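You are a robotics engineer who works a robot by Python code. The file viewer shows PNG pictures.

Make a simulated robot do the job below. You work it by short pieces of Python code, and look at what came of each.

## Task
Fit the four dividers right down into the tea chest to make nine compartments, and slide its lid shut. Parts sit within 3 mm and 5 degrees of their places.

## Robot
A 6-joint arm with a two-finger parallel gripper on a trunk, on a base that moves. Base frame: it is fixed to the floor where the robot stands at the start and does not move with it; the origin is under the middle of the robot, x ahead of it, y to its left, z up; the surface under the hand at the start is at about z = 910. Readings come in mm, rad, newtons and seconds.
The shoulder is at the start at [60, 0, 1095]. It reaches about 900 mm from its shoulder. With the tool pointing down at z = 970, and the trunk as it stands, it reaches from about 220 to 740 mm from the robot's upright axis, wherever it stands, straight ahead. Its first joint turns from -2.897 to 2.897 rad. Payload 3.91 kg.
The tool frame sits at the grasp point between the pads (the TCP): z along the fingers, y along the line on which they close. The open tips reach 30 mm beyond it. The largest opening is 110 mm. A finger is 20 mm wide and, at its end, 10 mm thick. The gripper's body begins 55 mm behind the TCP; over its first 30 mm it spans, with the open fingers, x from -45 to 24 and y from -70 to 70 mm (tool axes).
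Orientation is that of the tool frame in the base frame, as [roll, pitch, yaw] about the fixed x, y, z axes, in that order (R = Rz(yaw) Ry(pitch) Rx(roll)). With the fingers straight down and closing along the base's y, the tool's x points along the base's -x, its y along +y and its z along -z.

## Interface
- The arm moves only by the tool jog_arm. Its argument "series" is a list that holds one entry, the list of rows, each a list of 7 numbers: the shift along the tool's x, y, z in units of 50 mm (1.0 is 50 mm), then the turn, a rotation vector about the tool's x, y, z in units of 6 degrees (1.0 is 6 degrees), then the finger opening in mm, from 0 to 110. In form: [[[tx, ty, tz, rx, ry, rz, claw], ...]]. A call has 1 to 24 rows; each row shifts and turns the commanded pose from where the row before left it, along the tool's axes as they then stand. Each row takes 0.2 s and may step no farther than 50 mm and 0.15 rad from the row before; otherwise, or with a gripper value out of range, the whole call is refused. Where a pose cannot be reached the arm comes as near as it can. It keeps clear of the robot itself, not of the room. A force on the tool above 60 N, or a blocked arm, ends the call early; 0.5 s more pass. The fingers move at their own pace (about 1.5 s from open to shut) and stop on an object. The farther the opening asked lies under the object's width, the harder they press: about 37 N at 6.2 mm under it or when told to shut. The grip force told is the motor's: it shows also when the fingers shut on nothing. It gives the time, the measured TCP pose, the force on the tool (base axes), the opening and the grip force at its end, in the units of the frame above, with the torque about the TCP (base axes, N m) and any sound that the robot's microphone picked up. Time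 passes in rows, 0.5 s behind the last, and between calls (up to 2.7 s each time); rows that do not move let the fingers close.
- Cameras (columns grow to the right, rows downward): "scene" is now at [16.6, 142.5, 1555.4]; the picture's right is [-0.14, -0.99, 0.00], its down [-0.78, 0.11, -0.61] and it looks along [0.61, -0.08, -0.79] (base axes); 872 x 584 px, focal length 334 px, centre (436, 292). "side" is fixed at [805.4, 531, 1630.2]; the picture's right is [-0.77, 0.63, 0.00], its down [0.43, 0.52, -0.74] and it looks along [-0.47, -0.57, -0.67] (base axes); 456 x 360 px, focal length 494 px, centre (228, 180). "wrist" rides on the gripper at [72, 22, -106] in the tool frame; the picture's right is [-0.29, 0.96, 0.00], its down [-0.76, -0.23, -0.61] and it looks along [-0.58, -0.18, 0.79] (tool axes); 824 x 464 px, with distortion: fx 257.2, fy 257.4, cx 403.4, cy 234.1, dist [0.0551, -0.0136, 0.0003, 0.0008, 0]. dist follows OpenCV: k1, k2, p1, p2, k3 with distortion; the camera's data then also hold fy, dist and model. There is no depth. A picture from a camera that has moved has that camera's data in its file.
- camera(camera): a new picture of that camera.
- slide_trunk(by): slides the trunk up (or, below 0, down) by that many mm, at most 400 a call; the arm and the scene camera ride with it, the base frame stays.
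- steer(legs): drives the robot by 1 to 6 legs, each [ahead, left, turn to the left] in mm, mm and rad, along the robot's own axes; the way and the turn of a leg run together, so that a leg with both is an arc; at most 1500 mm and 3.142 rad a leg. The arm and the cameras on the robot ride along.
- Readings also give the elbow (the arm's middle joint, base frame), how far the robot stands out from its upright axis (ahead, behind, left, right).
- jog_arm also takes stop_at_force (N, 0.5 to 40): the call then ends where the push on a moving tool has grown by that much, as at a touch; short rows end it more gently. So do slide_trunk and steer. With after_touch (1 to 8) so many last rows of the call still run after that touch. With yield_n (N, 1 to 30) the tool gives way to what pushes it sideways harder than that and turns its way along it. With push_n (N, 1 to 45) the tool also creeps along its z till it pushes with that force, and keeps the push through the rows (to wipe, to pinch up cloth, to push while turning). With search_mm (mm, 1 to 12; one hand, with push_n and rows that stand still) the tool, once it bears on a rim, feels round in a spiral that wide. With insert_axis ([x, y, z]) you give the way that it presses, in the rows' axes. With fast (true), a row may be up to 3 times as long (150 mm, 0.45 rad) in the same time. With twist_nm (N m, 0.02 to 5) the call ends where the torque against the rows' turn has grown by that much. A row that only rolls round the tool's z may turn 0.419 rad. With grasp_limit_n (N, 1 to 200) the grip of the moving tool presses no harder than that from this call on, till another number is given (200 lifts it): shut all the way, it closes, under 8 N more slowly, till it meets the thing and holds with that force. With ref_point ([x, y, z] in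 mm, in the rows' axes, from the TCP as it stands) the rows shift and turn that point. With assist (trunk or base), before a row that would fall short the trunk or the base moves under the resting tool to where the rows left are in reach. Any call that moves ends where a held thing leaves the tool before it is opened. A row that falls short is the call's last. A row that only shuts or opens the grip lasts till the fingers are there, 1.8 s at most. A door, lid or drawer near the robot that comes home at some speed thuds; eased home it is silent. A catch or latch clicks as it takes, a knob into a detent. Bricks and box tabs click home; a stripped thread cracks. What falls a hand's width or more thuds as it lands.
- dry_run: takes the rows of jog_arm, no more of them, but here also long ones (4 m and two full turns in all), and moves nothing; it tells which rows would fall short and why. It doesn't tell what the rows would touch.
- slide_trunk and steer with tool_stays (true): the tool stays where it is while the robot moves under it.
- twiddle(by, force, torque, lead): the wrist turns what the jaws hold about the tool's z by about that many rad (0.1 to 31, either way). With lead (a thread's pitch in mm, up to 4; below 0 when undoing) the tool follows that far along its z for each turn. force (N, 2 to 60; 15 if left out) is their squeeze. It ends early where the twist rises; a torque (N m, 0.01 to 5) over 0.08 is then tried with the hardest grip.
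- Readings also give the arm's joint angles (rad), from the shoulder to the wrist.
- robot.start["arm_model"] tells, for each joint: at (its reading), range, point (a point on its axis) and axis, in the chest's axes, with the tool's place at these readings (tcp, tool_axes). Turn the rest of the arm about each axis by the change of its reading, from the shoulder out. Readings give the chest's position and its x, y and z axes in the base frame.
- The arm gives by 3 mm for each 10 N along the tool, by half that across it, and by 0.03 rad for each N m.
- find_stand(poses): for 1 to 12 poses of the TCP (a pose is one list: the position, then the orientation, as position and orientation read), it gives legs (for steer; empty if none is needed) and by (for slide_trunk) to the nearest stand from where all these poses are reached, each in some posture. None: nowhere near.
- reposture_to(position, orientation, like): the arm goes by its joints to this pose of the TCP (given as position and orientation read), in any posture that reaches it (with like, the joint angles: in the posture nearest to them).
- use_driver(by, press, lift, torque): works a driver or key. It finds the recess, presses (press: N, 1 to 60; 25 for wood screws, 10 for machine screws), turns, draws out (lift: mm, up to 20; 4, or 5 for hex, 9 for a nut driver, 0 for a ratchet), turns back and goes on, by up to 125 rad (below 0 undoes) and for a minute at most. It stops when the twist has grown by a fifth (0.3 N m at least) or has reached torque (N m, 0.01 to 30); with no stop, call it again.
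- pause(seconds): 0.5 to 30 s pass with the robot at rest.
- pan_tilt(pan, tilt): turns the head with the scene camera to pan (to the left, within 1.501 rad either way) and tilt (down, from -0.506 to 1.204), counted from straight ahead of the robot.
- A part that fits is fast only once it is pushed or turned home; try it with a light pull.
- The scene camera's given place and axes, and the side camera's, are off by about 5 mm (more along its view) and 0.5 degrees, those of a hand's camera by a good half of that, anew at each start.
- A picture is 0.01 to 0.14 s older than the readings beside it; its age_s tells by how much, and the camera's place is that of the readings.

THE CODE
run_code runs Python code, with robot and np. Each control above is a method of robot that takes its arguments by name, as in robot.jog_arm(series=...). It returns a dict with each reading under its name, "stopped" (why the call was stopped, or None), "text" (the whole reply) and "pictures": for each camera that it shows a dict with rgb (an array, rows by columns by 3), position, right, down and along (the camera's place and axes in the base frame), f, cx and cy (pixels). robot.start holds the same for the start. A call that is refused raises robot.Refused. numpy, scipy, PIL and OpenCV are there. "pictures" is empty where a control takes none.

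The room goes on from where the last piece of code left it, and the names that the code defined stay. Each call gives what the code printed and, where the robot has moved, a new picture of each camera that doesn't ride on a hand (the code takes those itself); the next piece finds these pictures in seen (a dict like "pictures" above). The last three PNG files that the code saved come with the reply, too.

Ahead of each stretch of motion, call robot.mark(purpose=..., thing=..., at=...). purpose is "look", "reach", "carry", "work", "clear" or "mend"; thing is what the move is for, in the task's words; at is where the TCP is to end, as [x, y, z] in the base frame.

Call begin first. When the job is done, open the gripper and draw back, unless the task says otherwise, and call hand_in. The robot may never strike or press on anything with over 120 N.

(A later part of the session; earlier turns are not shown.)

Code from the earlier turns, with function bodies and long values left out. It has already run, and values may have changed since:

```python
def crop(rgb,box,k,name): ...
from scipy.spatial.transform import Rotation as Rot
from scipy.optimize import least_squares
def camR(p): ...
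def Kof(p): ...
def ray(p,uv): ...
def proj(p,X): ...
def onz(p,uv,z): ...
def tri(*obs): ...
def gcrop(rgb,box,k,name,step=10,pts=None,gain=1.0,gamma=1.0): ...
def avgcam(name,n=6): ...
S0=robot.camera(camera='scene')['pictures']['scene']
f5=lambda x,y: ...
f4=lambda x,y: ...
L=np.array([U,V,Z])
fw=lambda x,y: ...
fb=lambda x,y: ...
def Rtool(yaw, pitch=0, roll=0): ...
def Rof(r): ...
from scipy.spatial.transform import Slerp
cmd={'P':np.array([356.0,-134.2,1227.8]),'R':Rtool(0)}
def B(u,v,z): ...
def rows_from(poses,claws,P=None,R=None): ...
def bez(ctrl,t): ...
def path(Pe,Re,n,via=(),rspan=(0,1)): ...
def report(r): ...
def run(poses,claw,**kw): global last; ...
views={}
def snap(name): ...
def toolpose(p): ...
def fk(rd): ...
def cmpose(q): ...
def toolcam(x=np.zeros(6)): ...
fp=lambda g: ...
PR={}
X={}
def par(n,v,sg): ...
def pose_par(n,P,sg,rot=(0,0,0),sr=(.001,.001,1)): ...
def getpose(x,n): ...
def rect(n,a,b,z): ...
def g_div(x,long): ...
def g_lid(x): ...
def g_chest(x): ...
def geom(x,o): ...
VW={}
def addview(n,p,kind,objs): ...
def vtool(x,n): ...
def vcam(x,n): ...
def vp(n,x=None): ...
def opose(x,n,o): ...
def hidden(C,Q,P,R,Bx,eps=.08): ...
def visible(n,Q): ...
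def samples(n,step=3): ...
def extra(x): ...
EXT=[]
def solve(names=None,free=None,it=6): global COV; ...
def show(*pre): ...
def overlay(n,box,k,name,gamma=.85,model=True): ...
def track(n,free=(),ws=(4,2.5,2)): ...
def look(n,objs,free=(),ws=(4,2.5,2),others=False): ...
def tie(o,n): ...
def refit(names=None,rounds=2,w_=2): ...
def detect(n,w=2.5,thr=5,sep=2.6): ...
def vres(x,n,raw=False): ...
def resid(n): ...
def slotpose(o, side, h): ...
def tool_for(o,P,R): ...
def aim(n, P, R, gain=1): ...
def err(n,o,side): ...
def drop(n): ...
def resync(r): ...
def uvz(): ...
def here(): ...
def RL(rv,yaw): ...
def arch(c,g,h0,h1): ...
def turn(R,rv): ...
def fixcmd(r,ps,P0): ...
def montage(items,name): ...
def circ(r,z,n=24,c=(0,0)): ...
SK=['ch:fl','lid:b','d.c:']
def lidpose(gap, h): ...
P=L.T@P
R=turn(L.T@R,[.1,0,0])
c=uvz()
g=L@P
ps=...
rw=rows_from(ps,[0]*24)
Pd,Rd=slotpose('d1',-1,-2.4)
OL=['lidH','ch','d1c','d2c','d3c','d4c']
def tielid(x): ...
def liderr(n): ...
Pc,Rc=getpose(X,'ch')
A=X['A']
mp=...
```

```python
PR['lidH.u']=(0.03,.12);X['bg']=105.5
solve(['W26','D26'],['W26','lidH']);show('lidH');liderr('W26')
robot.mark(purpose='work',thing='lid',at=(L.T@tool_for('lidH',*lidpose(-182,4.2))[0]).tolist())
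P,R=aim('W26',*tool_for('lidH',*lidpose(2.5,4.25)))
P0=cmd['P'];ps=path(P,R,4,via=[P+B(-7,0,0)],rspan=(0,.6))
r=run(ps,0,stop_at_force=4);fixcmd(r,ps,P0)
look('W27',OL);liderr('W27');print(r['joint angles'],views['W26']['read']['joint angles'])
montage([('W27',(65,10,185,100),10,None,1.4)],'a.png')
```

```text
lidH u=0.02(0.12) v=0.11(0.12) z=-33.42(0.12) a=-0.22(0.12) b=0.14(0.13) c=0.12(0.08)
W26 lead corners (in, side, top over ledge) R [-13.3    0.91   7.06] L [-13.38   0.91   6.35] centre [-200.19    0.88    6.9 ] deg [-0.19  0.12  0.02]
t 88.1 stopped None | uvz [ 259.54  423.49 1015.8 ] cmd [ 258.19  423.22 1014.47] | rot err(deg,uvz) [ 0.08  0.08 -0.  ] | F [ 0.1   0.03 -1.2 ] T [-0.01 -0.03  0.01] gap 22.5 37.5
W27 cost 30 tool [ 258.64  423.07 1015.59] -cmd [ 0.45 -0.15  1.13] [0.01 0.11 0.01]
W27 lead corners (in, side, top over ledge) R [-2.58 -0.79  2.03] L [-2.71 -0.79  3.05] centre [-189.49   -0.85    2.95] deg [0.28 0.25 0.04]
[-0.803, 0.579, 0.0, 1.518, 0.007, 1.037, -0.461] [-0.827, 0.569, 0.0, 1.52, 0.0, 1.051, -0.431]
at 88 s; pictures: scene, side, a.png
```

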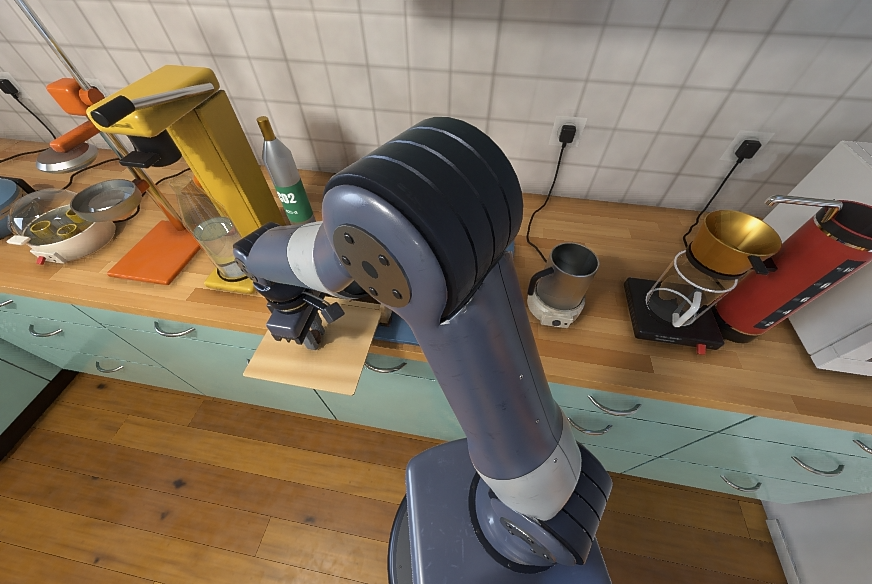

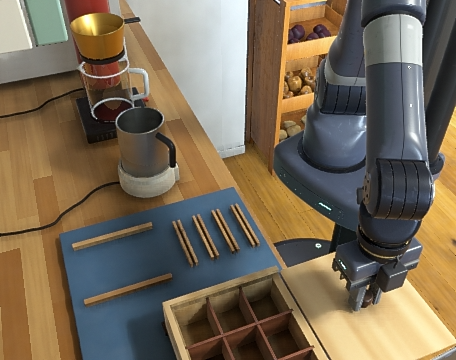

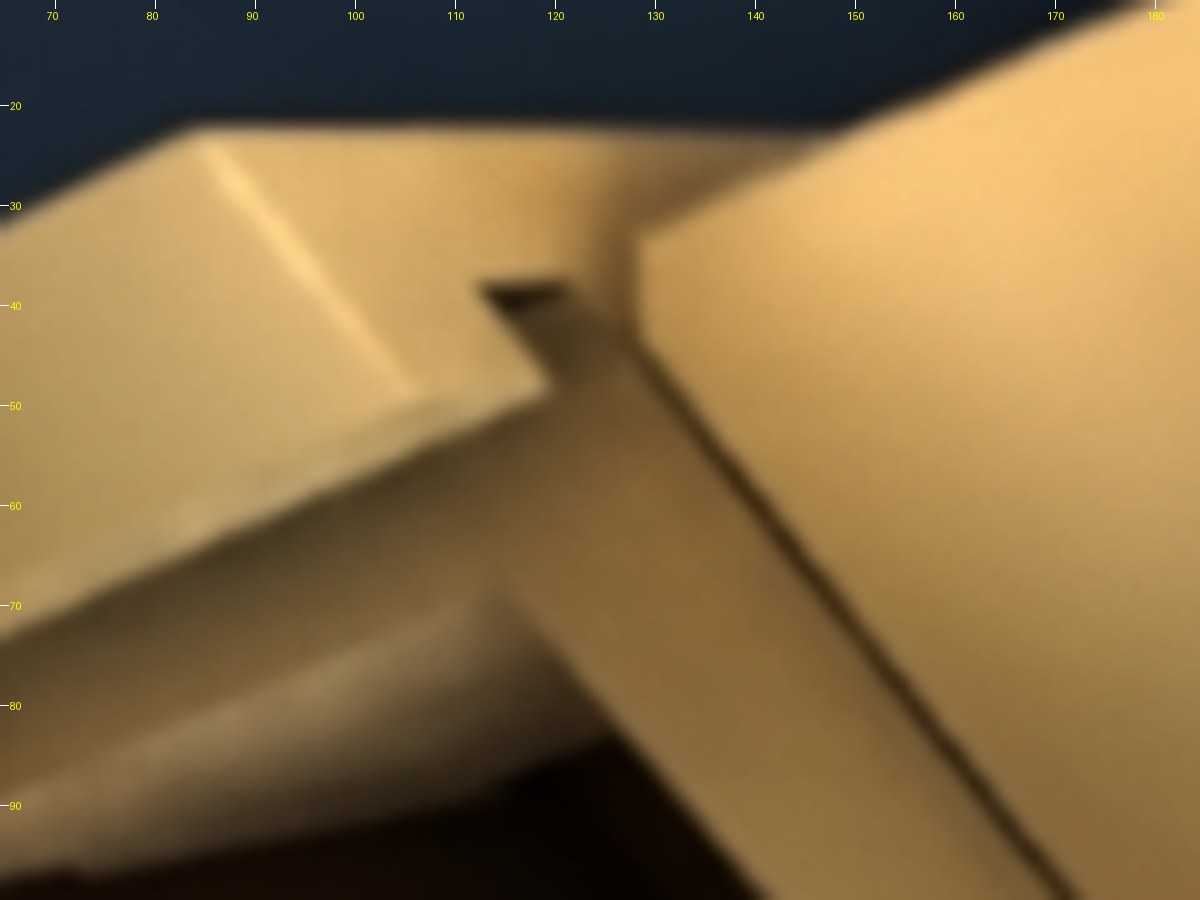

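```python
def fkq(q,rd): return fk({**rd,'joint angles':q})
idx=[0,1,3,4,5,6]
def ik(P,R,rd):
    q0=np.array(rd['joint angles'],float)
    def f(z):
        q=q0.copy();q[idx]=z;Pq,Rq=fkq(q,rd);return np.r_[Pq-P,200*Rot.from_matrix(Rq@R.T).as_rotvec()]
    return least_squares(f,q0[idx]).x
prev=None
for n in views:
    if n not in VW:continue
    q=views[n];rd=q['read'];qc=ik(q['cmd']['P'],q['cmd']['R'],rd);P,R=vtool(X,n);qv=ik(L.T@P,L.T@R,rd);qm=np.array(rd['joint angles'])[idx]
    print(n.ljust(4),'meas-cmd',((qm-qc)*1000).round(1),'vis-meas',((qv-qm)*1000).round(1),'dcmd',None if prev is None else((qc-prev)*1000).round(0));prev=qc
```

```text
W0   meas-cmd [ 0.2 -0.4 -1.2  0.1  1.  -0.3] vis-meas [-2.2  1.6  1.1 -0.5 -1.8  2.8] dcmd None
W1   meas-cmd [ 0.6 -3.2  5.7 -3.2 -5.7 -0.5] vis-meas [ 0.5  3.7 -1.4  0.1 -0.1 -0.7] dcmd [-461.  349.  -45.    0. -304. -806.]
W2   meas-cmd [-4.2 -2.7  0.4 -3.3  0.2  6.4] vis-meas [-0.2  3.  -1.6 -0.6  0.9 -0.7] dcmd [  -0.  134.  132.    0. -266.    0.]
W3   meas-cmd [-1.3  2.  -2.1 -3.3  3.   8.3] vis-meas [-0.6  1.6 -0.3 -1.1 -1.8 -0.2] dcmd [   2.   69.   32.    0. -102.    3.]
W4   meas-cmd [-1.7 -0.2  2.3 -3.4  0.3  4.5] vis-meas [ 2.2  1.3 -0.6  0.3 -0.5 -1.7] dcmd [-400.  164. -732.    0.  568.  400.]
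W5   meas-cmd [ 0.  -1.   0.5 -1.6  4.9  6.3] vis-meas [ 0.4  1.6 -0.5 -0.8 -0.8 -0.9] dcmd [ -33.  114.   29.   -2. -145.   31.]
W6   meas-cmd [-1.8 -1.   3.3  1.   3.1  1.7] vis-meas [ 1.1  1.1 -2.  -2.2 -1.4 -0.4] dcmd [ -0.  27.  30.  -2. -60.  -0.]
W7   meas-cmd [-0.6 -5.4  0.3  1.4  8.8 -3. ] vis-meas [ 0.3  0.5 -0.4 -2.8 -1.8  0. ] dcmd [  1.  40.  27.  -1. -66.   5.]
W8   meas-cmd [ 0.7  0.8  5.1  3.4 -8.2 -5.4] vis-meas [ 2.  -2.3 -2.8  0.6  7.2 -1.4] dcmd [ 357. -501.  897.    8. -393. -363.]
W9   meas-cmd [ 3.1  0.9  5.6  1.4 -4.8 -5.8] vis-meas [ 0.9 -2.1 -4.4  0.8  5.5 -1.2] dcmd [ 1.  1. -1. -0.  1. -1.]
W10  meas-cmd [ 2.4 -2.7  1.  -0.2  3.4 -5.4] vis-meas [-2.3  4.2 -3.4  0.6  1.6  1.6] dcmd [-426.  325. -763.   -0.  433.  429.]
W11  meas-cmd [ 0.9 -6.6  3.5 -6.5  5.6  4.3] vis-meas [-2.8  2.3 -3.  -0.  -0.6  2.6] dcmd [ -0.  29.  32.  -2. -63.   4.]
W12  meas-cmd [ 3.4 -6.8  1.9  1.3  9.4 -5.4] vis-meas [-2.5  2.7 -3.3 -0.8 -1.   2. ] dcmd [ -0.  47.  23.   2. -68.  -4.]
W13  meas-cmd [ 6.3 -3.   6.7 -2.3 -3.8 -7.3] vis-meas [-2.2  2.5 -2.6  0.8  1.3  2.1] dcmd [ 463. -322.  586.   -3. -258. -462.]
W14  meas-cmd [ 6.3 -3.1  5.7 -2.3 -0.8 -6.3] vis-meas [-3.4  2.7 -3.8  0.3  1.6  2.6] dcmd [ 0.  0.  0.  0. -0. -0.]
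W15  meas-cmd [ 1.4  0.3  0.5 -0.3  3.2 -1.3] vis-meas [-0.2  0.2  0.2 -0.5 -2.8  0.6] dcmd [-465.  364. -854.    3.  487. 2037.]
W16  meas-cmd [-0.2  0.9 -3.3 -0.4  4.4  0.4] vis-meas [-0.5  1.8  0.1 -0.1 -2.4  0.7] dcmd [ -0.  27.  30.   0. -57.   0.]
W17  meas-cmd [ 2.3 -2.6 -1.2 -0.3  5.7 -1.1] vis-meas [-1.8  1.5 -0.6 -0.2 -1.3  1.4] dcmd [ 1.  1.  7. -0. -8. -1.]
W18  meas-cmd [ 1.2 -5.5  2.8 -0.4  6.7 -0.7] vis-meas [-1.3  2.1 -2.  -0.9 -2.1  2.3] dcmd [ -1.  36.  24.   0. -60.   1.]
W19  meas-cmd [  5.8  -2.   -1.1   1.6   6.7 -10.6] vis-meas [ 0.3  0.8  2.1  0.2 -3.5 -0. ] dcmd [  374.  -578.  1033.    -3.  -452. -1946.]
W20  meas-cmd [ 3.8 -0.  -2.1  1.6  6.7 -7.6] vis-meas [-0.4  1.6  1.1 -0.1 -3.5  0.7] dcmd [ 0. -0.  0.  0. -0. -0.]
W21  meas-cmd [ 0.5  0.6 -2.7 -4.7  2.5  1.4] vis-meas [-2.2 -2.4  0.9 -1.   2.   3.2] dcmd [-297.  383. -867.   -1.  485. 1868.]
W22  meas-cmd [  0.5  -7.6 -12.6  -4.6  22.5   1.4] vis-meas [-2.6 -1.7  0.3 -2.   1.4  5.7] dcmd [ -0.  53.  45.  -0. -98.   0.]
W23  meas-cmd [ 2.5  0.6  0.8 -0.4 -2.1 -1.6] vis-meas [-2.6 -2.2 -0.  -1.1  1.6  4.7] dcmd [  1.  17.  15.   3. -31.  -3.]
W24  meas-cmd [-1.6  2.5 -2.  -4.8  1.   3.7] vis-meas [ 0.8 -0.3 -0.9  0.1  0.2 -1.4] dcmd [  500.    24.    -7.    -1.   -20. -2066.]
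W25  meas-cmd [ 0.4  0.  -1.8  0.2  2.3  0.8] vis-meas [-1.2  0.9 -1.2 -0.8  0.1  0.4] dcmd [ 0. -1.  3.  0. -1. -0.]
W26  meas-cmd [-1.9  0.1 -9.6 -5.4 12.5  5.6] vis-meas [-0.  -0.3  1.   0.3 -0.6 -0.7] dcmd [-867. -286.  343.    4.  -59.  864.]
W27  meas-cmd [-0.2 -0.9 -3.3  2.   5.1 -2.7] vis-meas [ 2.  -0.4  1.3 -0.  -1.1 -0.3] dcmd [ 22.  11.  -8.  -0.  -7. -22.]
at 88 s; pictures: none, as the robot has not moved
```

```python
P0=cmd['P'];P=P0+B(1.2,.6,1.1);R=turn(cmd['R'],[-.15,-.1,0]);ps=[(P-B(.6,0,0),R),(P,R)]
r=run(ps,0,stop_at_force=4);fixcmd(r,ps,P0)
SK=['ch:fl','lid:b','d.c:','ch:outF','lidH:tB']
look('W28',OL);liderr('W28');print(r['joint angles'])
montage([('W28',(65,10,185,100),10,None,1.4)],'a.png')
```

```text
t 88.8 stopped None | uvz [ 259.96  424.15 1014.9 ] cmd [ 259.39  423.82 1015.57] | rot err(deg,uvz) [ 0.18  0.18 -0.  ] | F [-0.47  0.17 -1.8 ] T [-0.01  0.01 -0.01] gap 22.5 36.7
W28 cost 28 tool [ 260.07  423.7  1016.05] -cmd [ 0.68 -0.12  0.48] [0.1 0.2 0. ]
W28 lead corners (in, side, top over ledge) R [-1.17 -0.2   2.6 ] L [-1.27 -0.2   3.41] centre [-188.07   -0.24    3.4 ] deg [0.22 0.25 0.03]
[-0.799, 0.581, 0.0, 1.513, 0.007, 1.04, -0.463]
at 89 s; pictures: scene, side, a.png
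```

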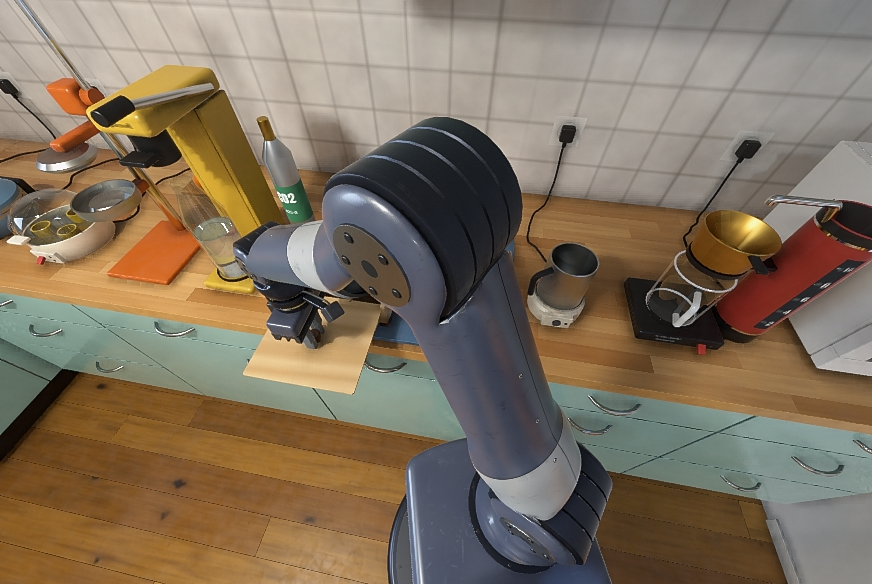

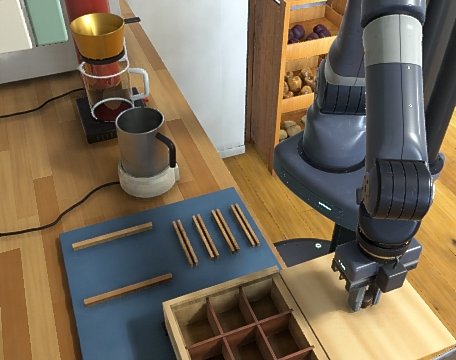

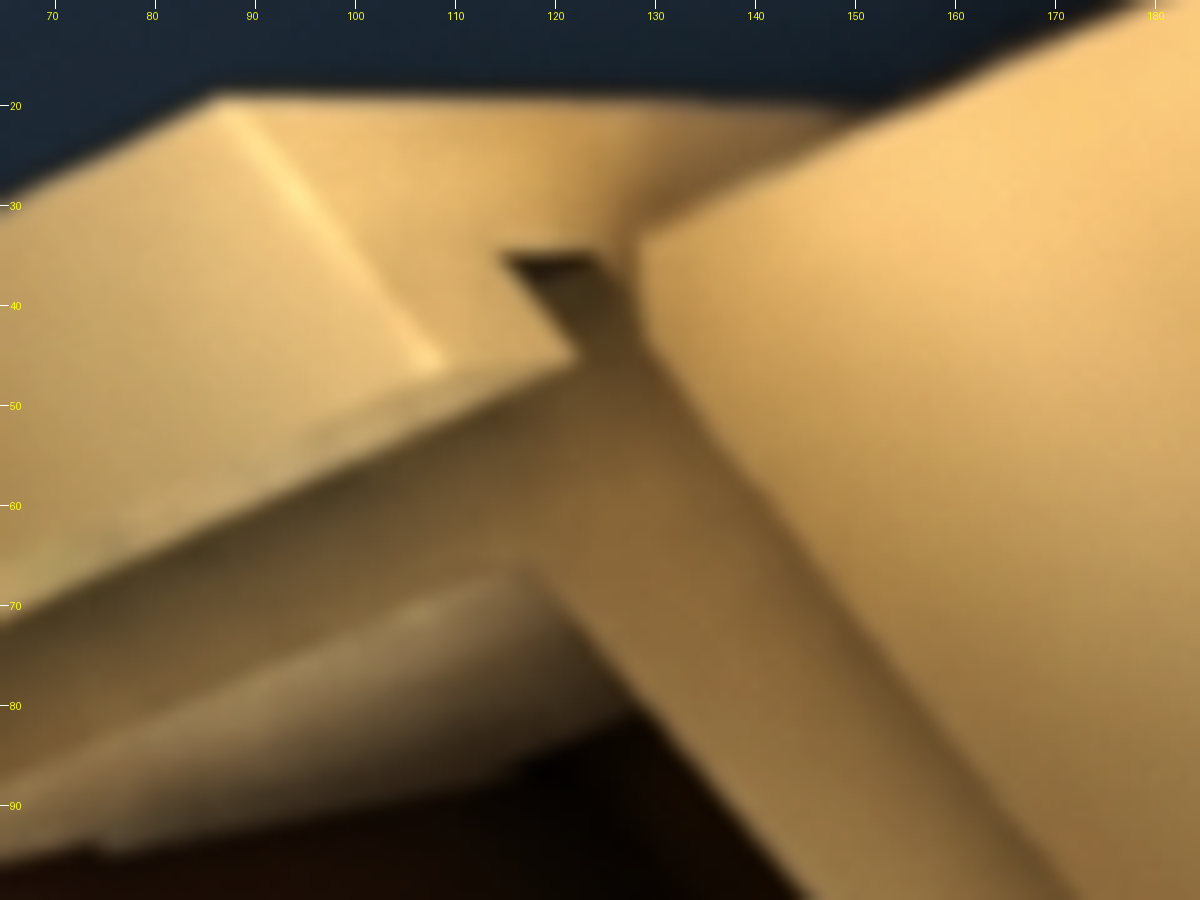

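```python
P0=cmd['P'];P=P0+B(.3,.1,.8);R=turn(cmd['R'],[-.13,-.14,0]);ps=[(P,R)]
r=run(ps,0)
look('W29',OL);liderr('W29');print(r['joint angles'])
montage([('W29',(65,10,185,100),10,None,1.4)],'a.png')
```

```text
t 89.4 stopped None | uvz [ 259.7   423.65 1016.9 ] cmd [ 259.69  423.92 1016.37] | rot err(deg,uvz) [-0.22 -0.31 -0.06] | F [-0.25  0.13 -0.4 ] T [-0.02 -0.01  0.  ] gap 22.5 37.2
W29 cost 34 tool [ 260.21  424.13 1017.03] -cmd [0.52 0.22 0.66] [-0.22 -0.24  0.02]
W29 lead corners (in, side, top over ledge) R [-0.66  0.01  5.32] L [-0.82  0.01  4.51] centre [-187.59   -0.06    4.38] deg [-0.22 -0.33  0.04]
[-0.806, 0.581, 0.0, 1.508, -0.009, 1.047, -0.449]
at 89 s; pictures: scene, side, a.png
```

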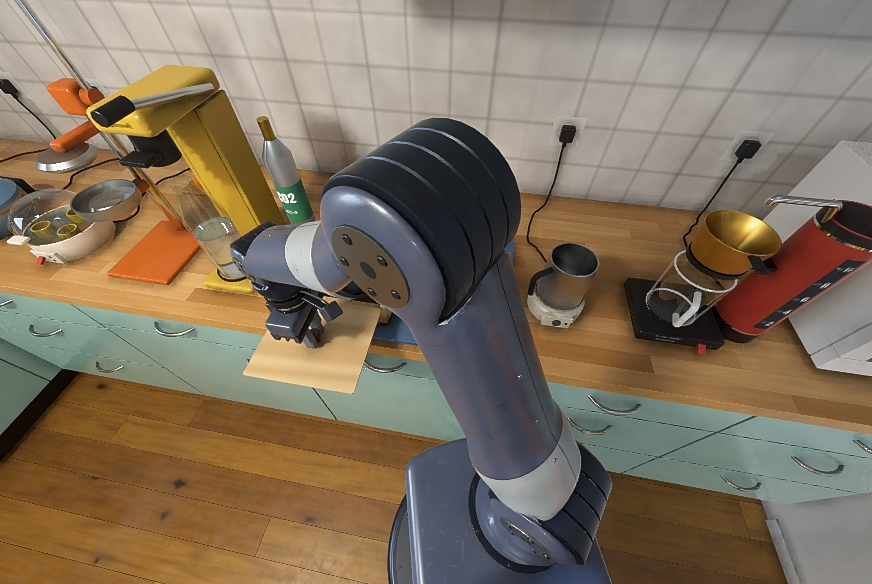

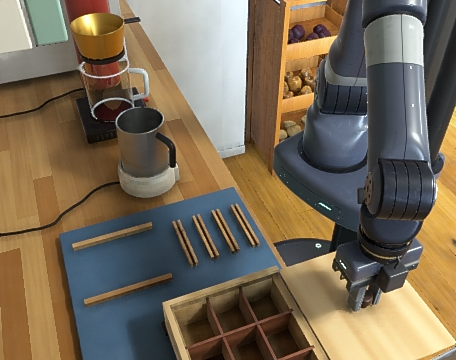

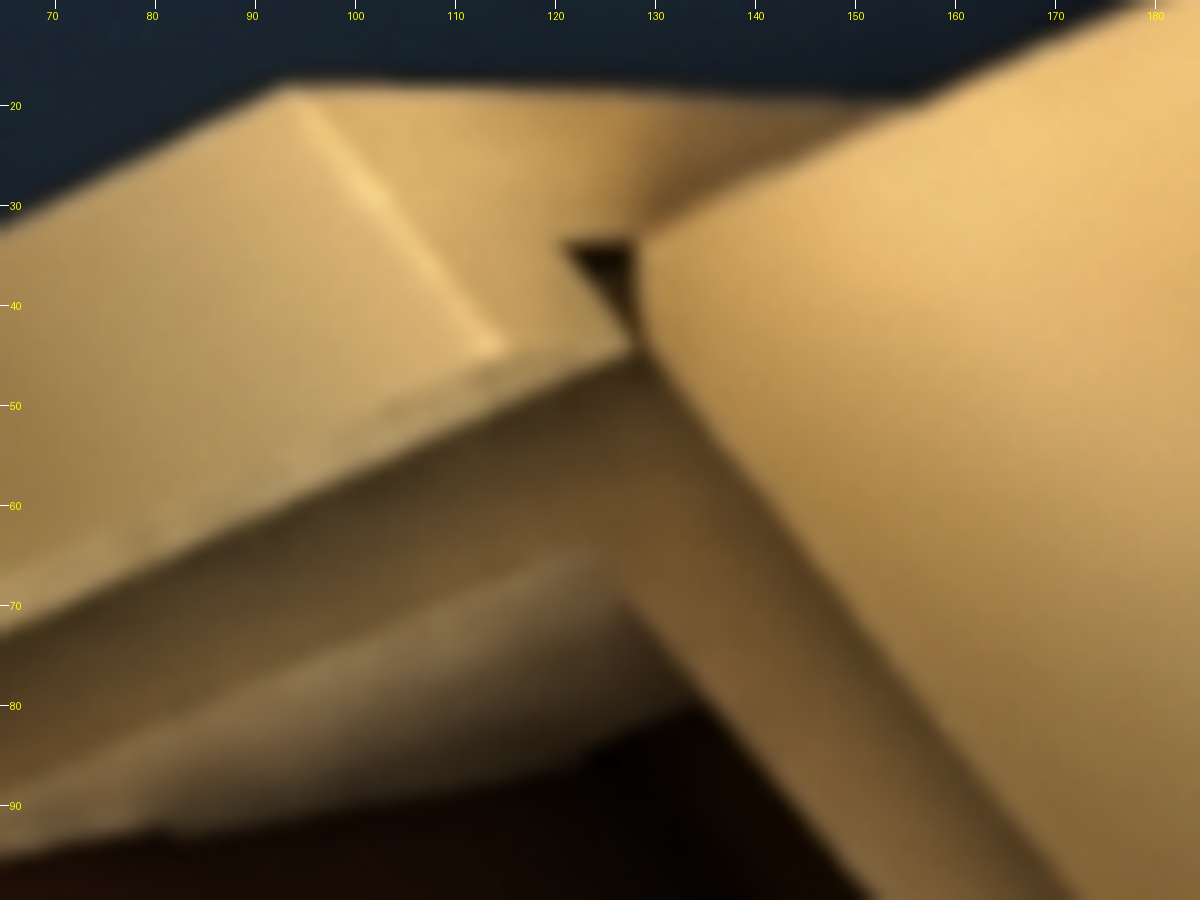

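```python
P0=cmd['P'];R=cmd['R'];ax=L.T@getpose(X,'ch')[1][:,0]
ps=[(P0+ax*a+[0,0,dz],R) for a,dz in [(.8,-.3),(1.5,-.7),(2.5,-.75),(4,-.75),(6,-.75),(9,-.75),(13,-.75),(17,-.75),(20,-.75)]]
r=run(ps,0,stop_at_force=5);fixcmd(r,ps,P0)
SK=['ch:fl','lid:b','d.c:']
look('W30',OL);liderr('W30');print(r['joint angles']);resid('W30')
montage([('W30',(65,0,225,110),8,None,1.4)],'a.png')
gcrop(avgcam('scene',2)['rgb'],(240,250,420,410),7,'b.png')
```

```text
t 91.5 stopped None | uvz [ 279.02  423.83 1016.4 ] cmd [ 279.69  423.78 1015.62] | rot err(deg,uvz) [-0.1  -0.31 -0.06] | F [ 0.32  0.31 -0.8 ] T [-0.01 -0.03  0.01] gap 22.5 37.2
W30 cost 28 tool [ 279.22  424.01 1016.35] -cmd [-0.47  0.23  0.74] [-0.16 -0.23 -0.02]
W30 lead corners (in, side, top over ledge) R [18.27 -0.    4.51] L [18.24 -0.    3.91] centre [-168.59   -0.02    3.71] deg [-0.17 -0.32  0.01]
[-0.77, 0.6, 0.0, 1.478, -0.007, 1.058, -0.487]
W30 lidH:tF n53 0.19; lidH:tB n62 0.02; lidH:tR n9 -0.44; ch:inB n27 0.08; ch:inR n17 0.15; ch:outB n37 -0.21; ch:outR n15 0.20; ch:lipB n21 0.15; ch:lipR n15 -0.28; ch:lipuR n18 -0.05; ch:lipFR n3 0.10; ch:cor-1-1 n2 0.31; ch:sv-1-1-1 n4 0.00; ch:sh-1-1-1 n1 -0.11; ch:sh-1-11 n1 -0.03; ch:sv1-1-1 n3 -0.04; ch:fv1-1-1 n3 0.09; ch:fv11-1 n2 0.17
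at 92 s; pictures: scene, side, a.png, b.png
```

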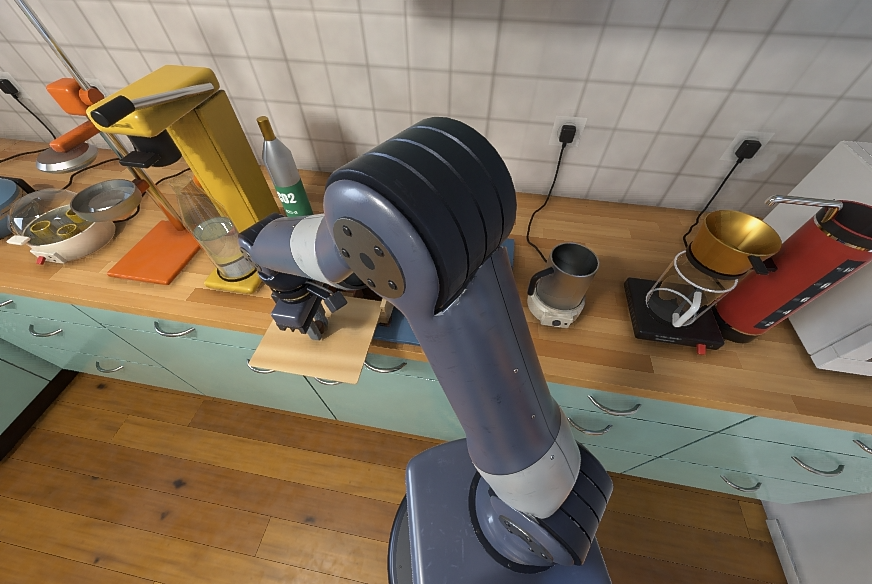

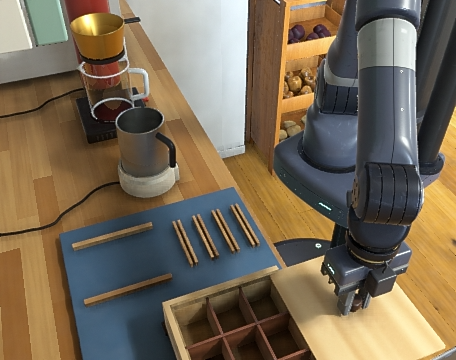

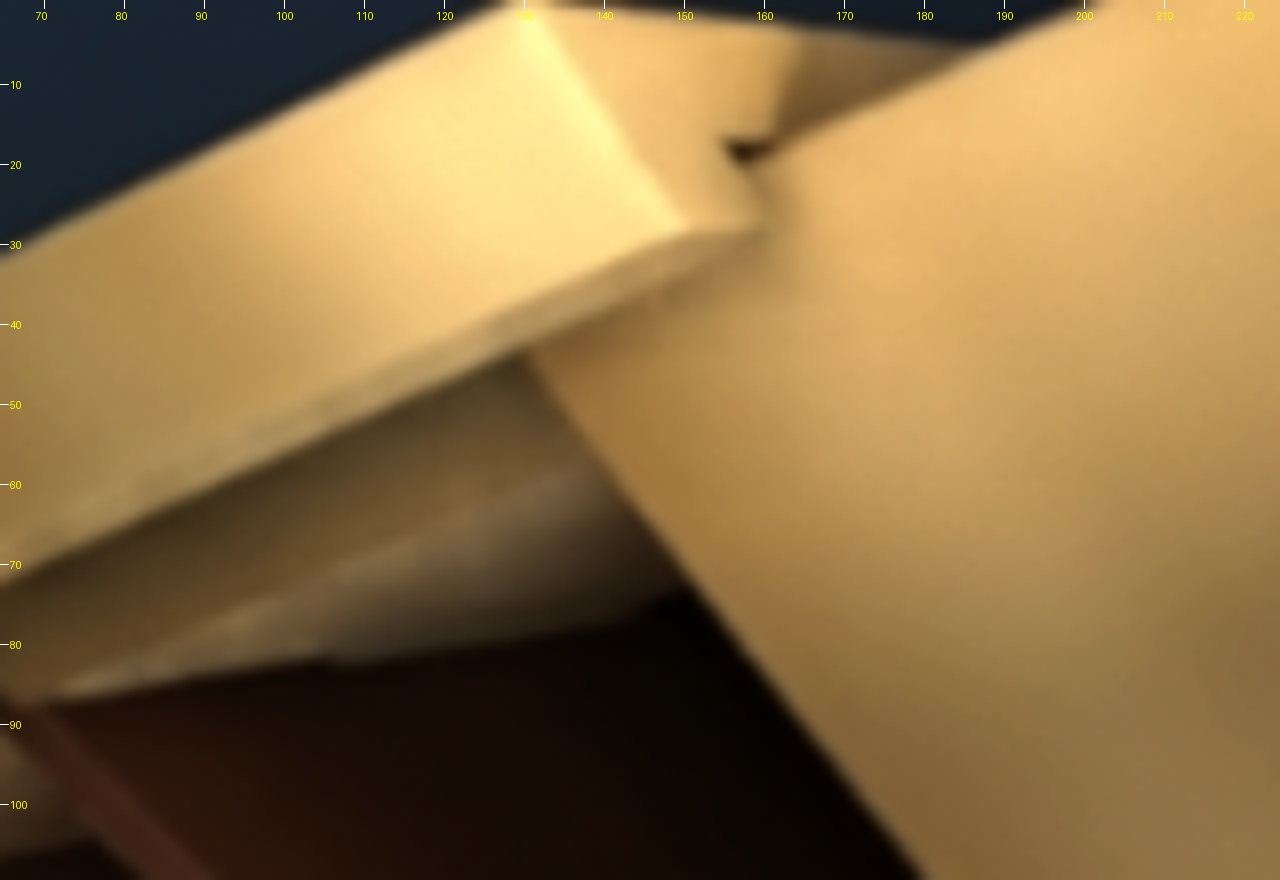

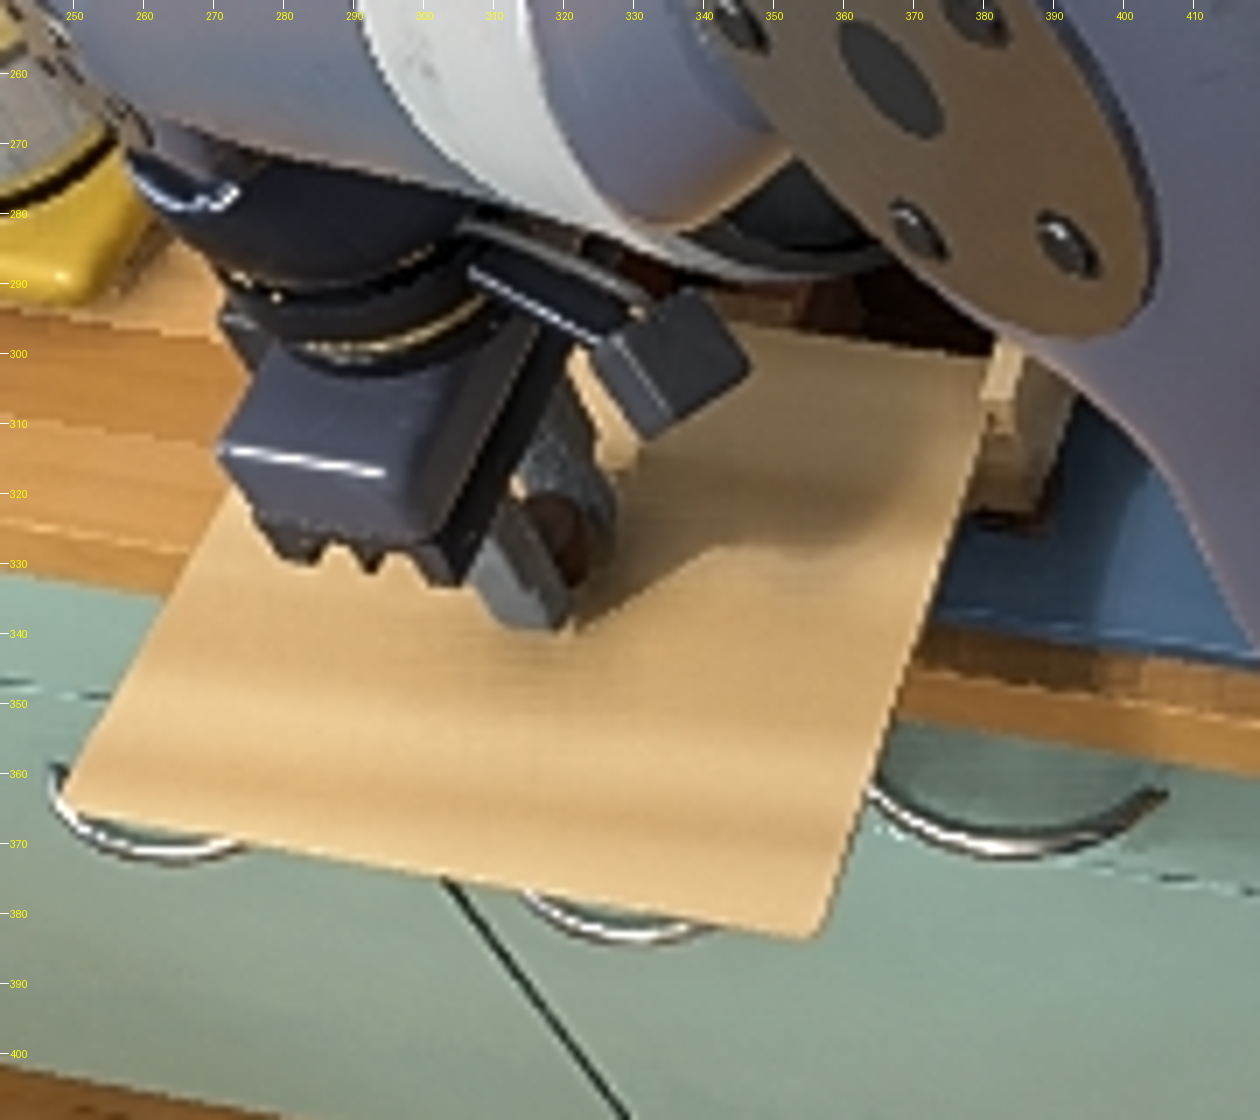

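```python
P0=cmd['P'];R0=cmd['R'];R1=turn(R0,[.06,.14,0]);S_=Slerp([0,1],Rot.from_matrix([R0,R1]))
ds=[4,12,24,38,52,66,80,94,108,122,134,144,151,156,159.5,162.5,165,167,169,171,172.5]
ps=[(P0+ax*a+[0,0,.5*min(1,a/70)],S_(min(1,a/70)).as_matrix()) for a in ds]
r=run(ps,0,stop_at_force=8);fixcmd(r,ps,P0);print(r['text'])
look('W31',['lidH','ch']);liderr('W31');resid('W31')
overlay('W31',(60,0,700,330),3,'a.png')
gcrop(avgcam('scene',2)['rgb'],(270,210,420,340),8,'b.png')
```

```text
t 99.5 stopped stopped in row 20: the force on the tool changed by as much as was asked; the commanded pose now lies on the row's line, as far along as the tool got | uvz [ 444.52  421.41 1018.2 ] cmd [ 452.19  422.6  1016.12] | rot err(deg,uvz) [ 0.25  0.24 -0.06] | F [-3.81  0.8  -4.5 ] T [-0.01  0.12 -0.02] gap 22.5 37.0
aim now [ 444.97  422.65 1016.12] -1.8566951387231925
time_s: 99.5
position: [550.2, 269.2, 1018.2]
orientation: [3.139, 0.009, -1.884]
contact_force: [-3.4, 1.9, -4.5]
ft_torque: [0.03, 0.12, -0.02]
finger_gap: 22.5
finger_force: 37.0
joint angles: [-0.497, 0.834, 0.0, 1.066, 0.007, 1.237, -0.763]
elbow: [278.5, 118.4, 1362.9]
joints allow a turn about the tool's z of: [3.665, -2.094]
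trunk travel left (down, up): [-535.0, 55.0]
robot x, y, heading: [0.0, 1.0, -0.002]
stands out: [612.0, 296.0, 321.0, 296.0]
chest position: [1.0, 2.3, 1094.7]
chest axes: [[1.0, -0.0001, -0.0008], [0.0001, 1.0, -0.0014], [0.0008, 0.0014, 1.0]]
head pan, tilt: [-0.138, 0.911]
stopped in row 20: the force on the tool changed by as much as was asked; the commanded pose now lies on the row's line, as far along as the tool got
W31 cost 19 tool [ 444.2   422.02 1018.31] -cmd [-0.77 -0.63  2.19] [ 0.13  0.25 -0.02]
W31 lead corners (in, side, top over ledge) R [182.9   -0.67   4.85] L [182.89  -0.68   5.53] centre [-3.96 -0.68  5.66] deg [0.19 0.3  0.  ]
W31 lidH:tF n53 -0.41; lidH:tB n24 0.19; ch:outB n63 -0.11; ch:outR n13 0.05; ch:lipB n61 0.20; ch:lipR n25 0.01; ch:lipuR n7 -0.04
at 99 s; pictures: scene, side, a.png, b.png
```

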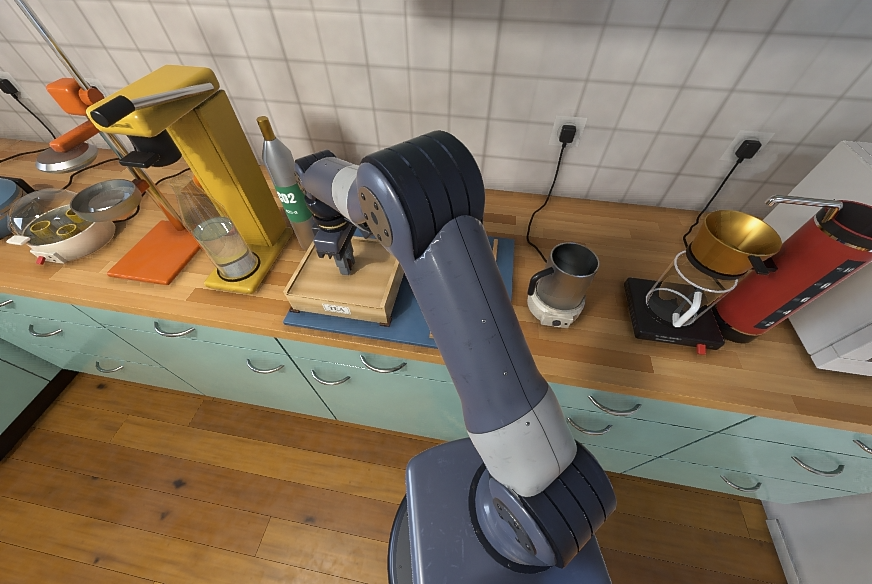

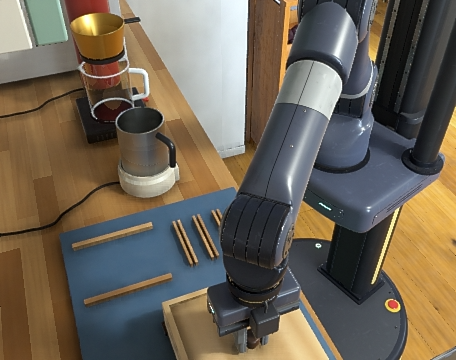

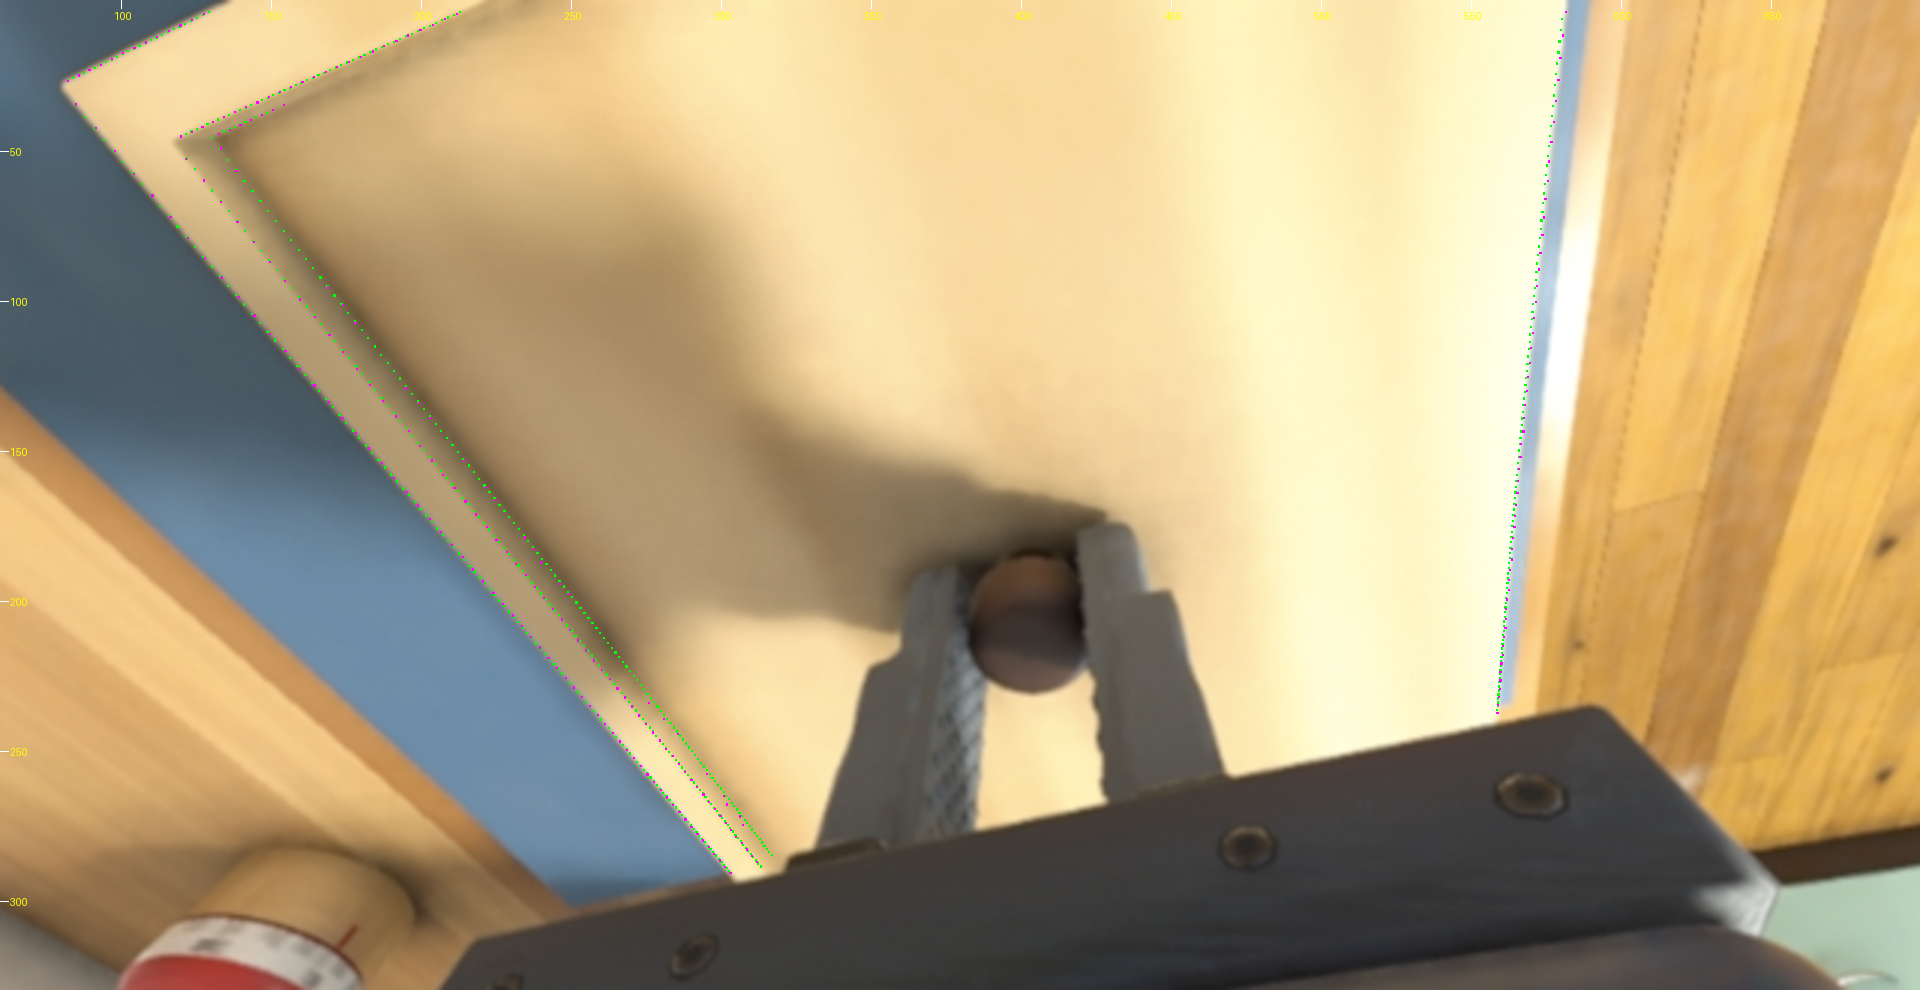

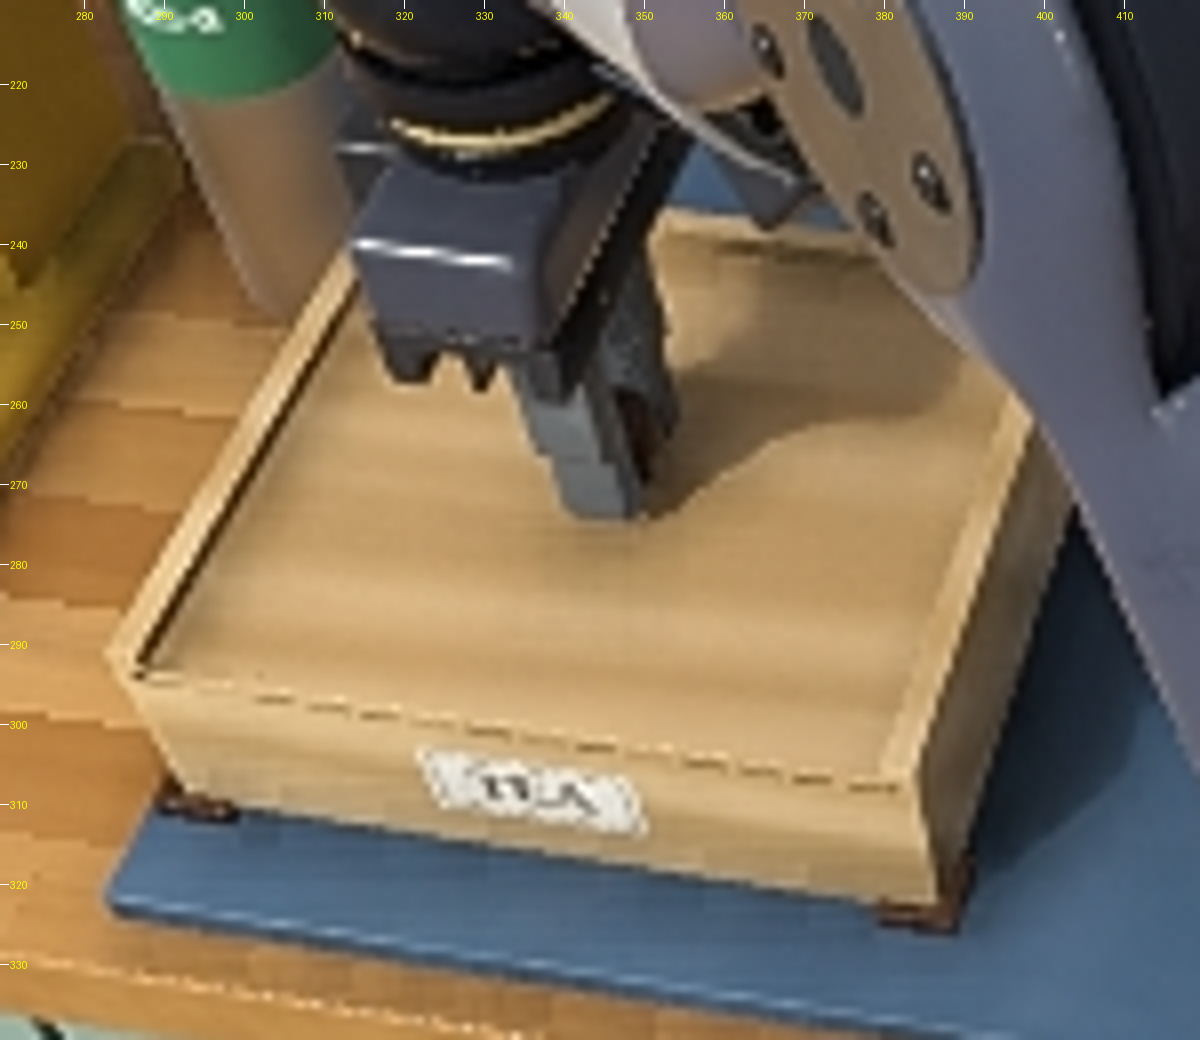

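```python
Pc,Rc=getpose(X,'ch')
mp=np.array([Pc+Rc@np.array([u,v,z]) for v in(-102,-80,-50,0,60,102) for u,z in[(X['a'],0),(X['al'],0),(X['al'],X['hg']),(X['al'],X['ht'])]])
montage([('W26',(60,285,200,370),7,mp,2.2),('W30',(90,270,210,355),7,mp,2.2)],'a.png')
montage([('W12',(20,30,160,170),6,mp,1.5),('W7',(90,0,230,140),6,mp,1.5)],'b.png')
```

```text
at 99 s; pictures: a.png, b.png
```

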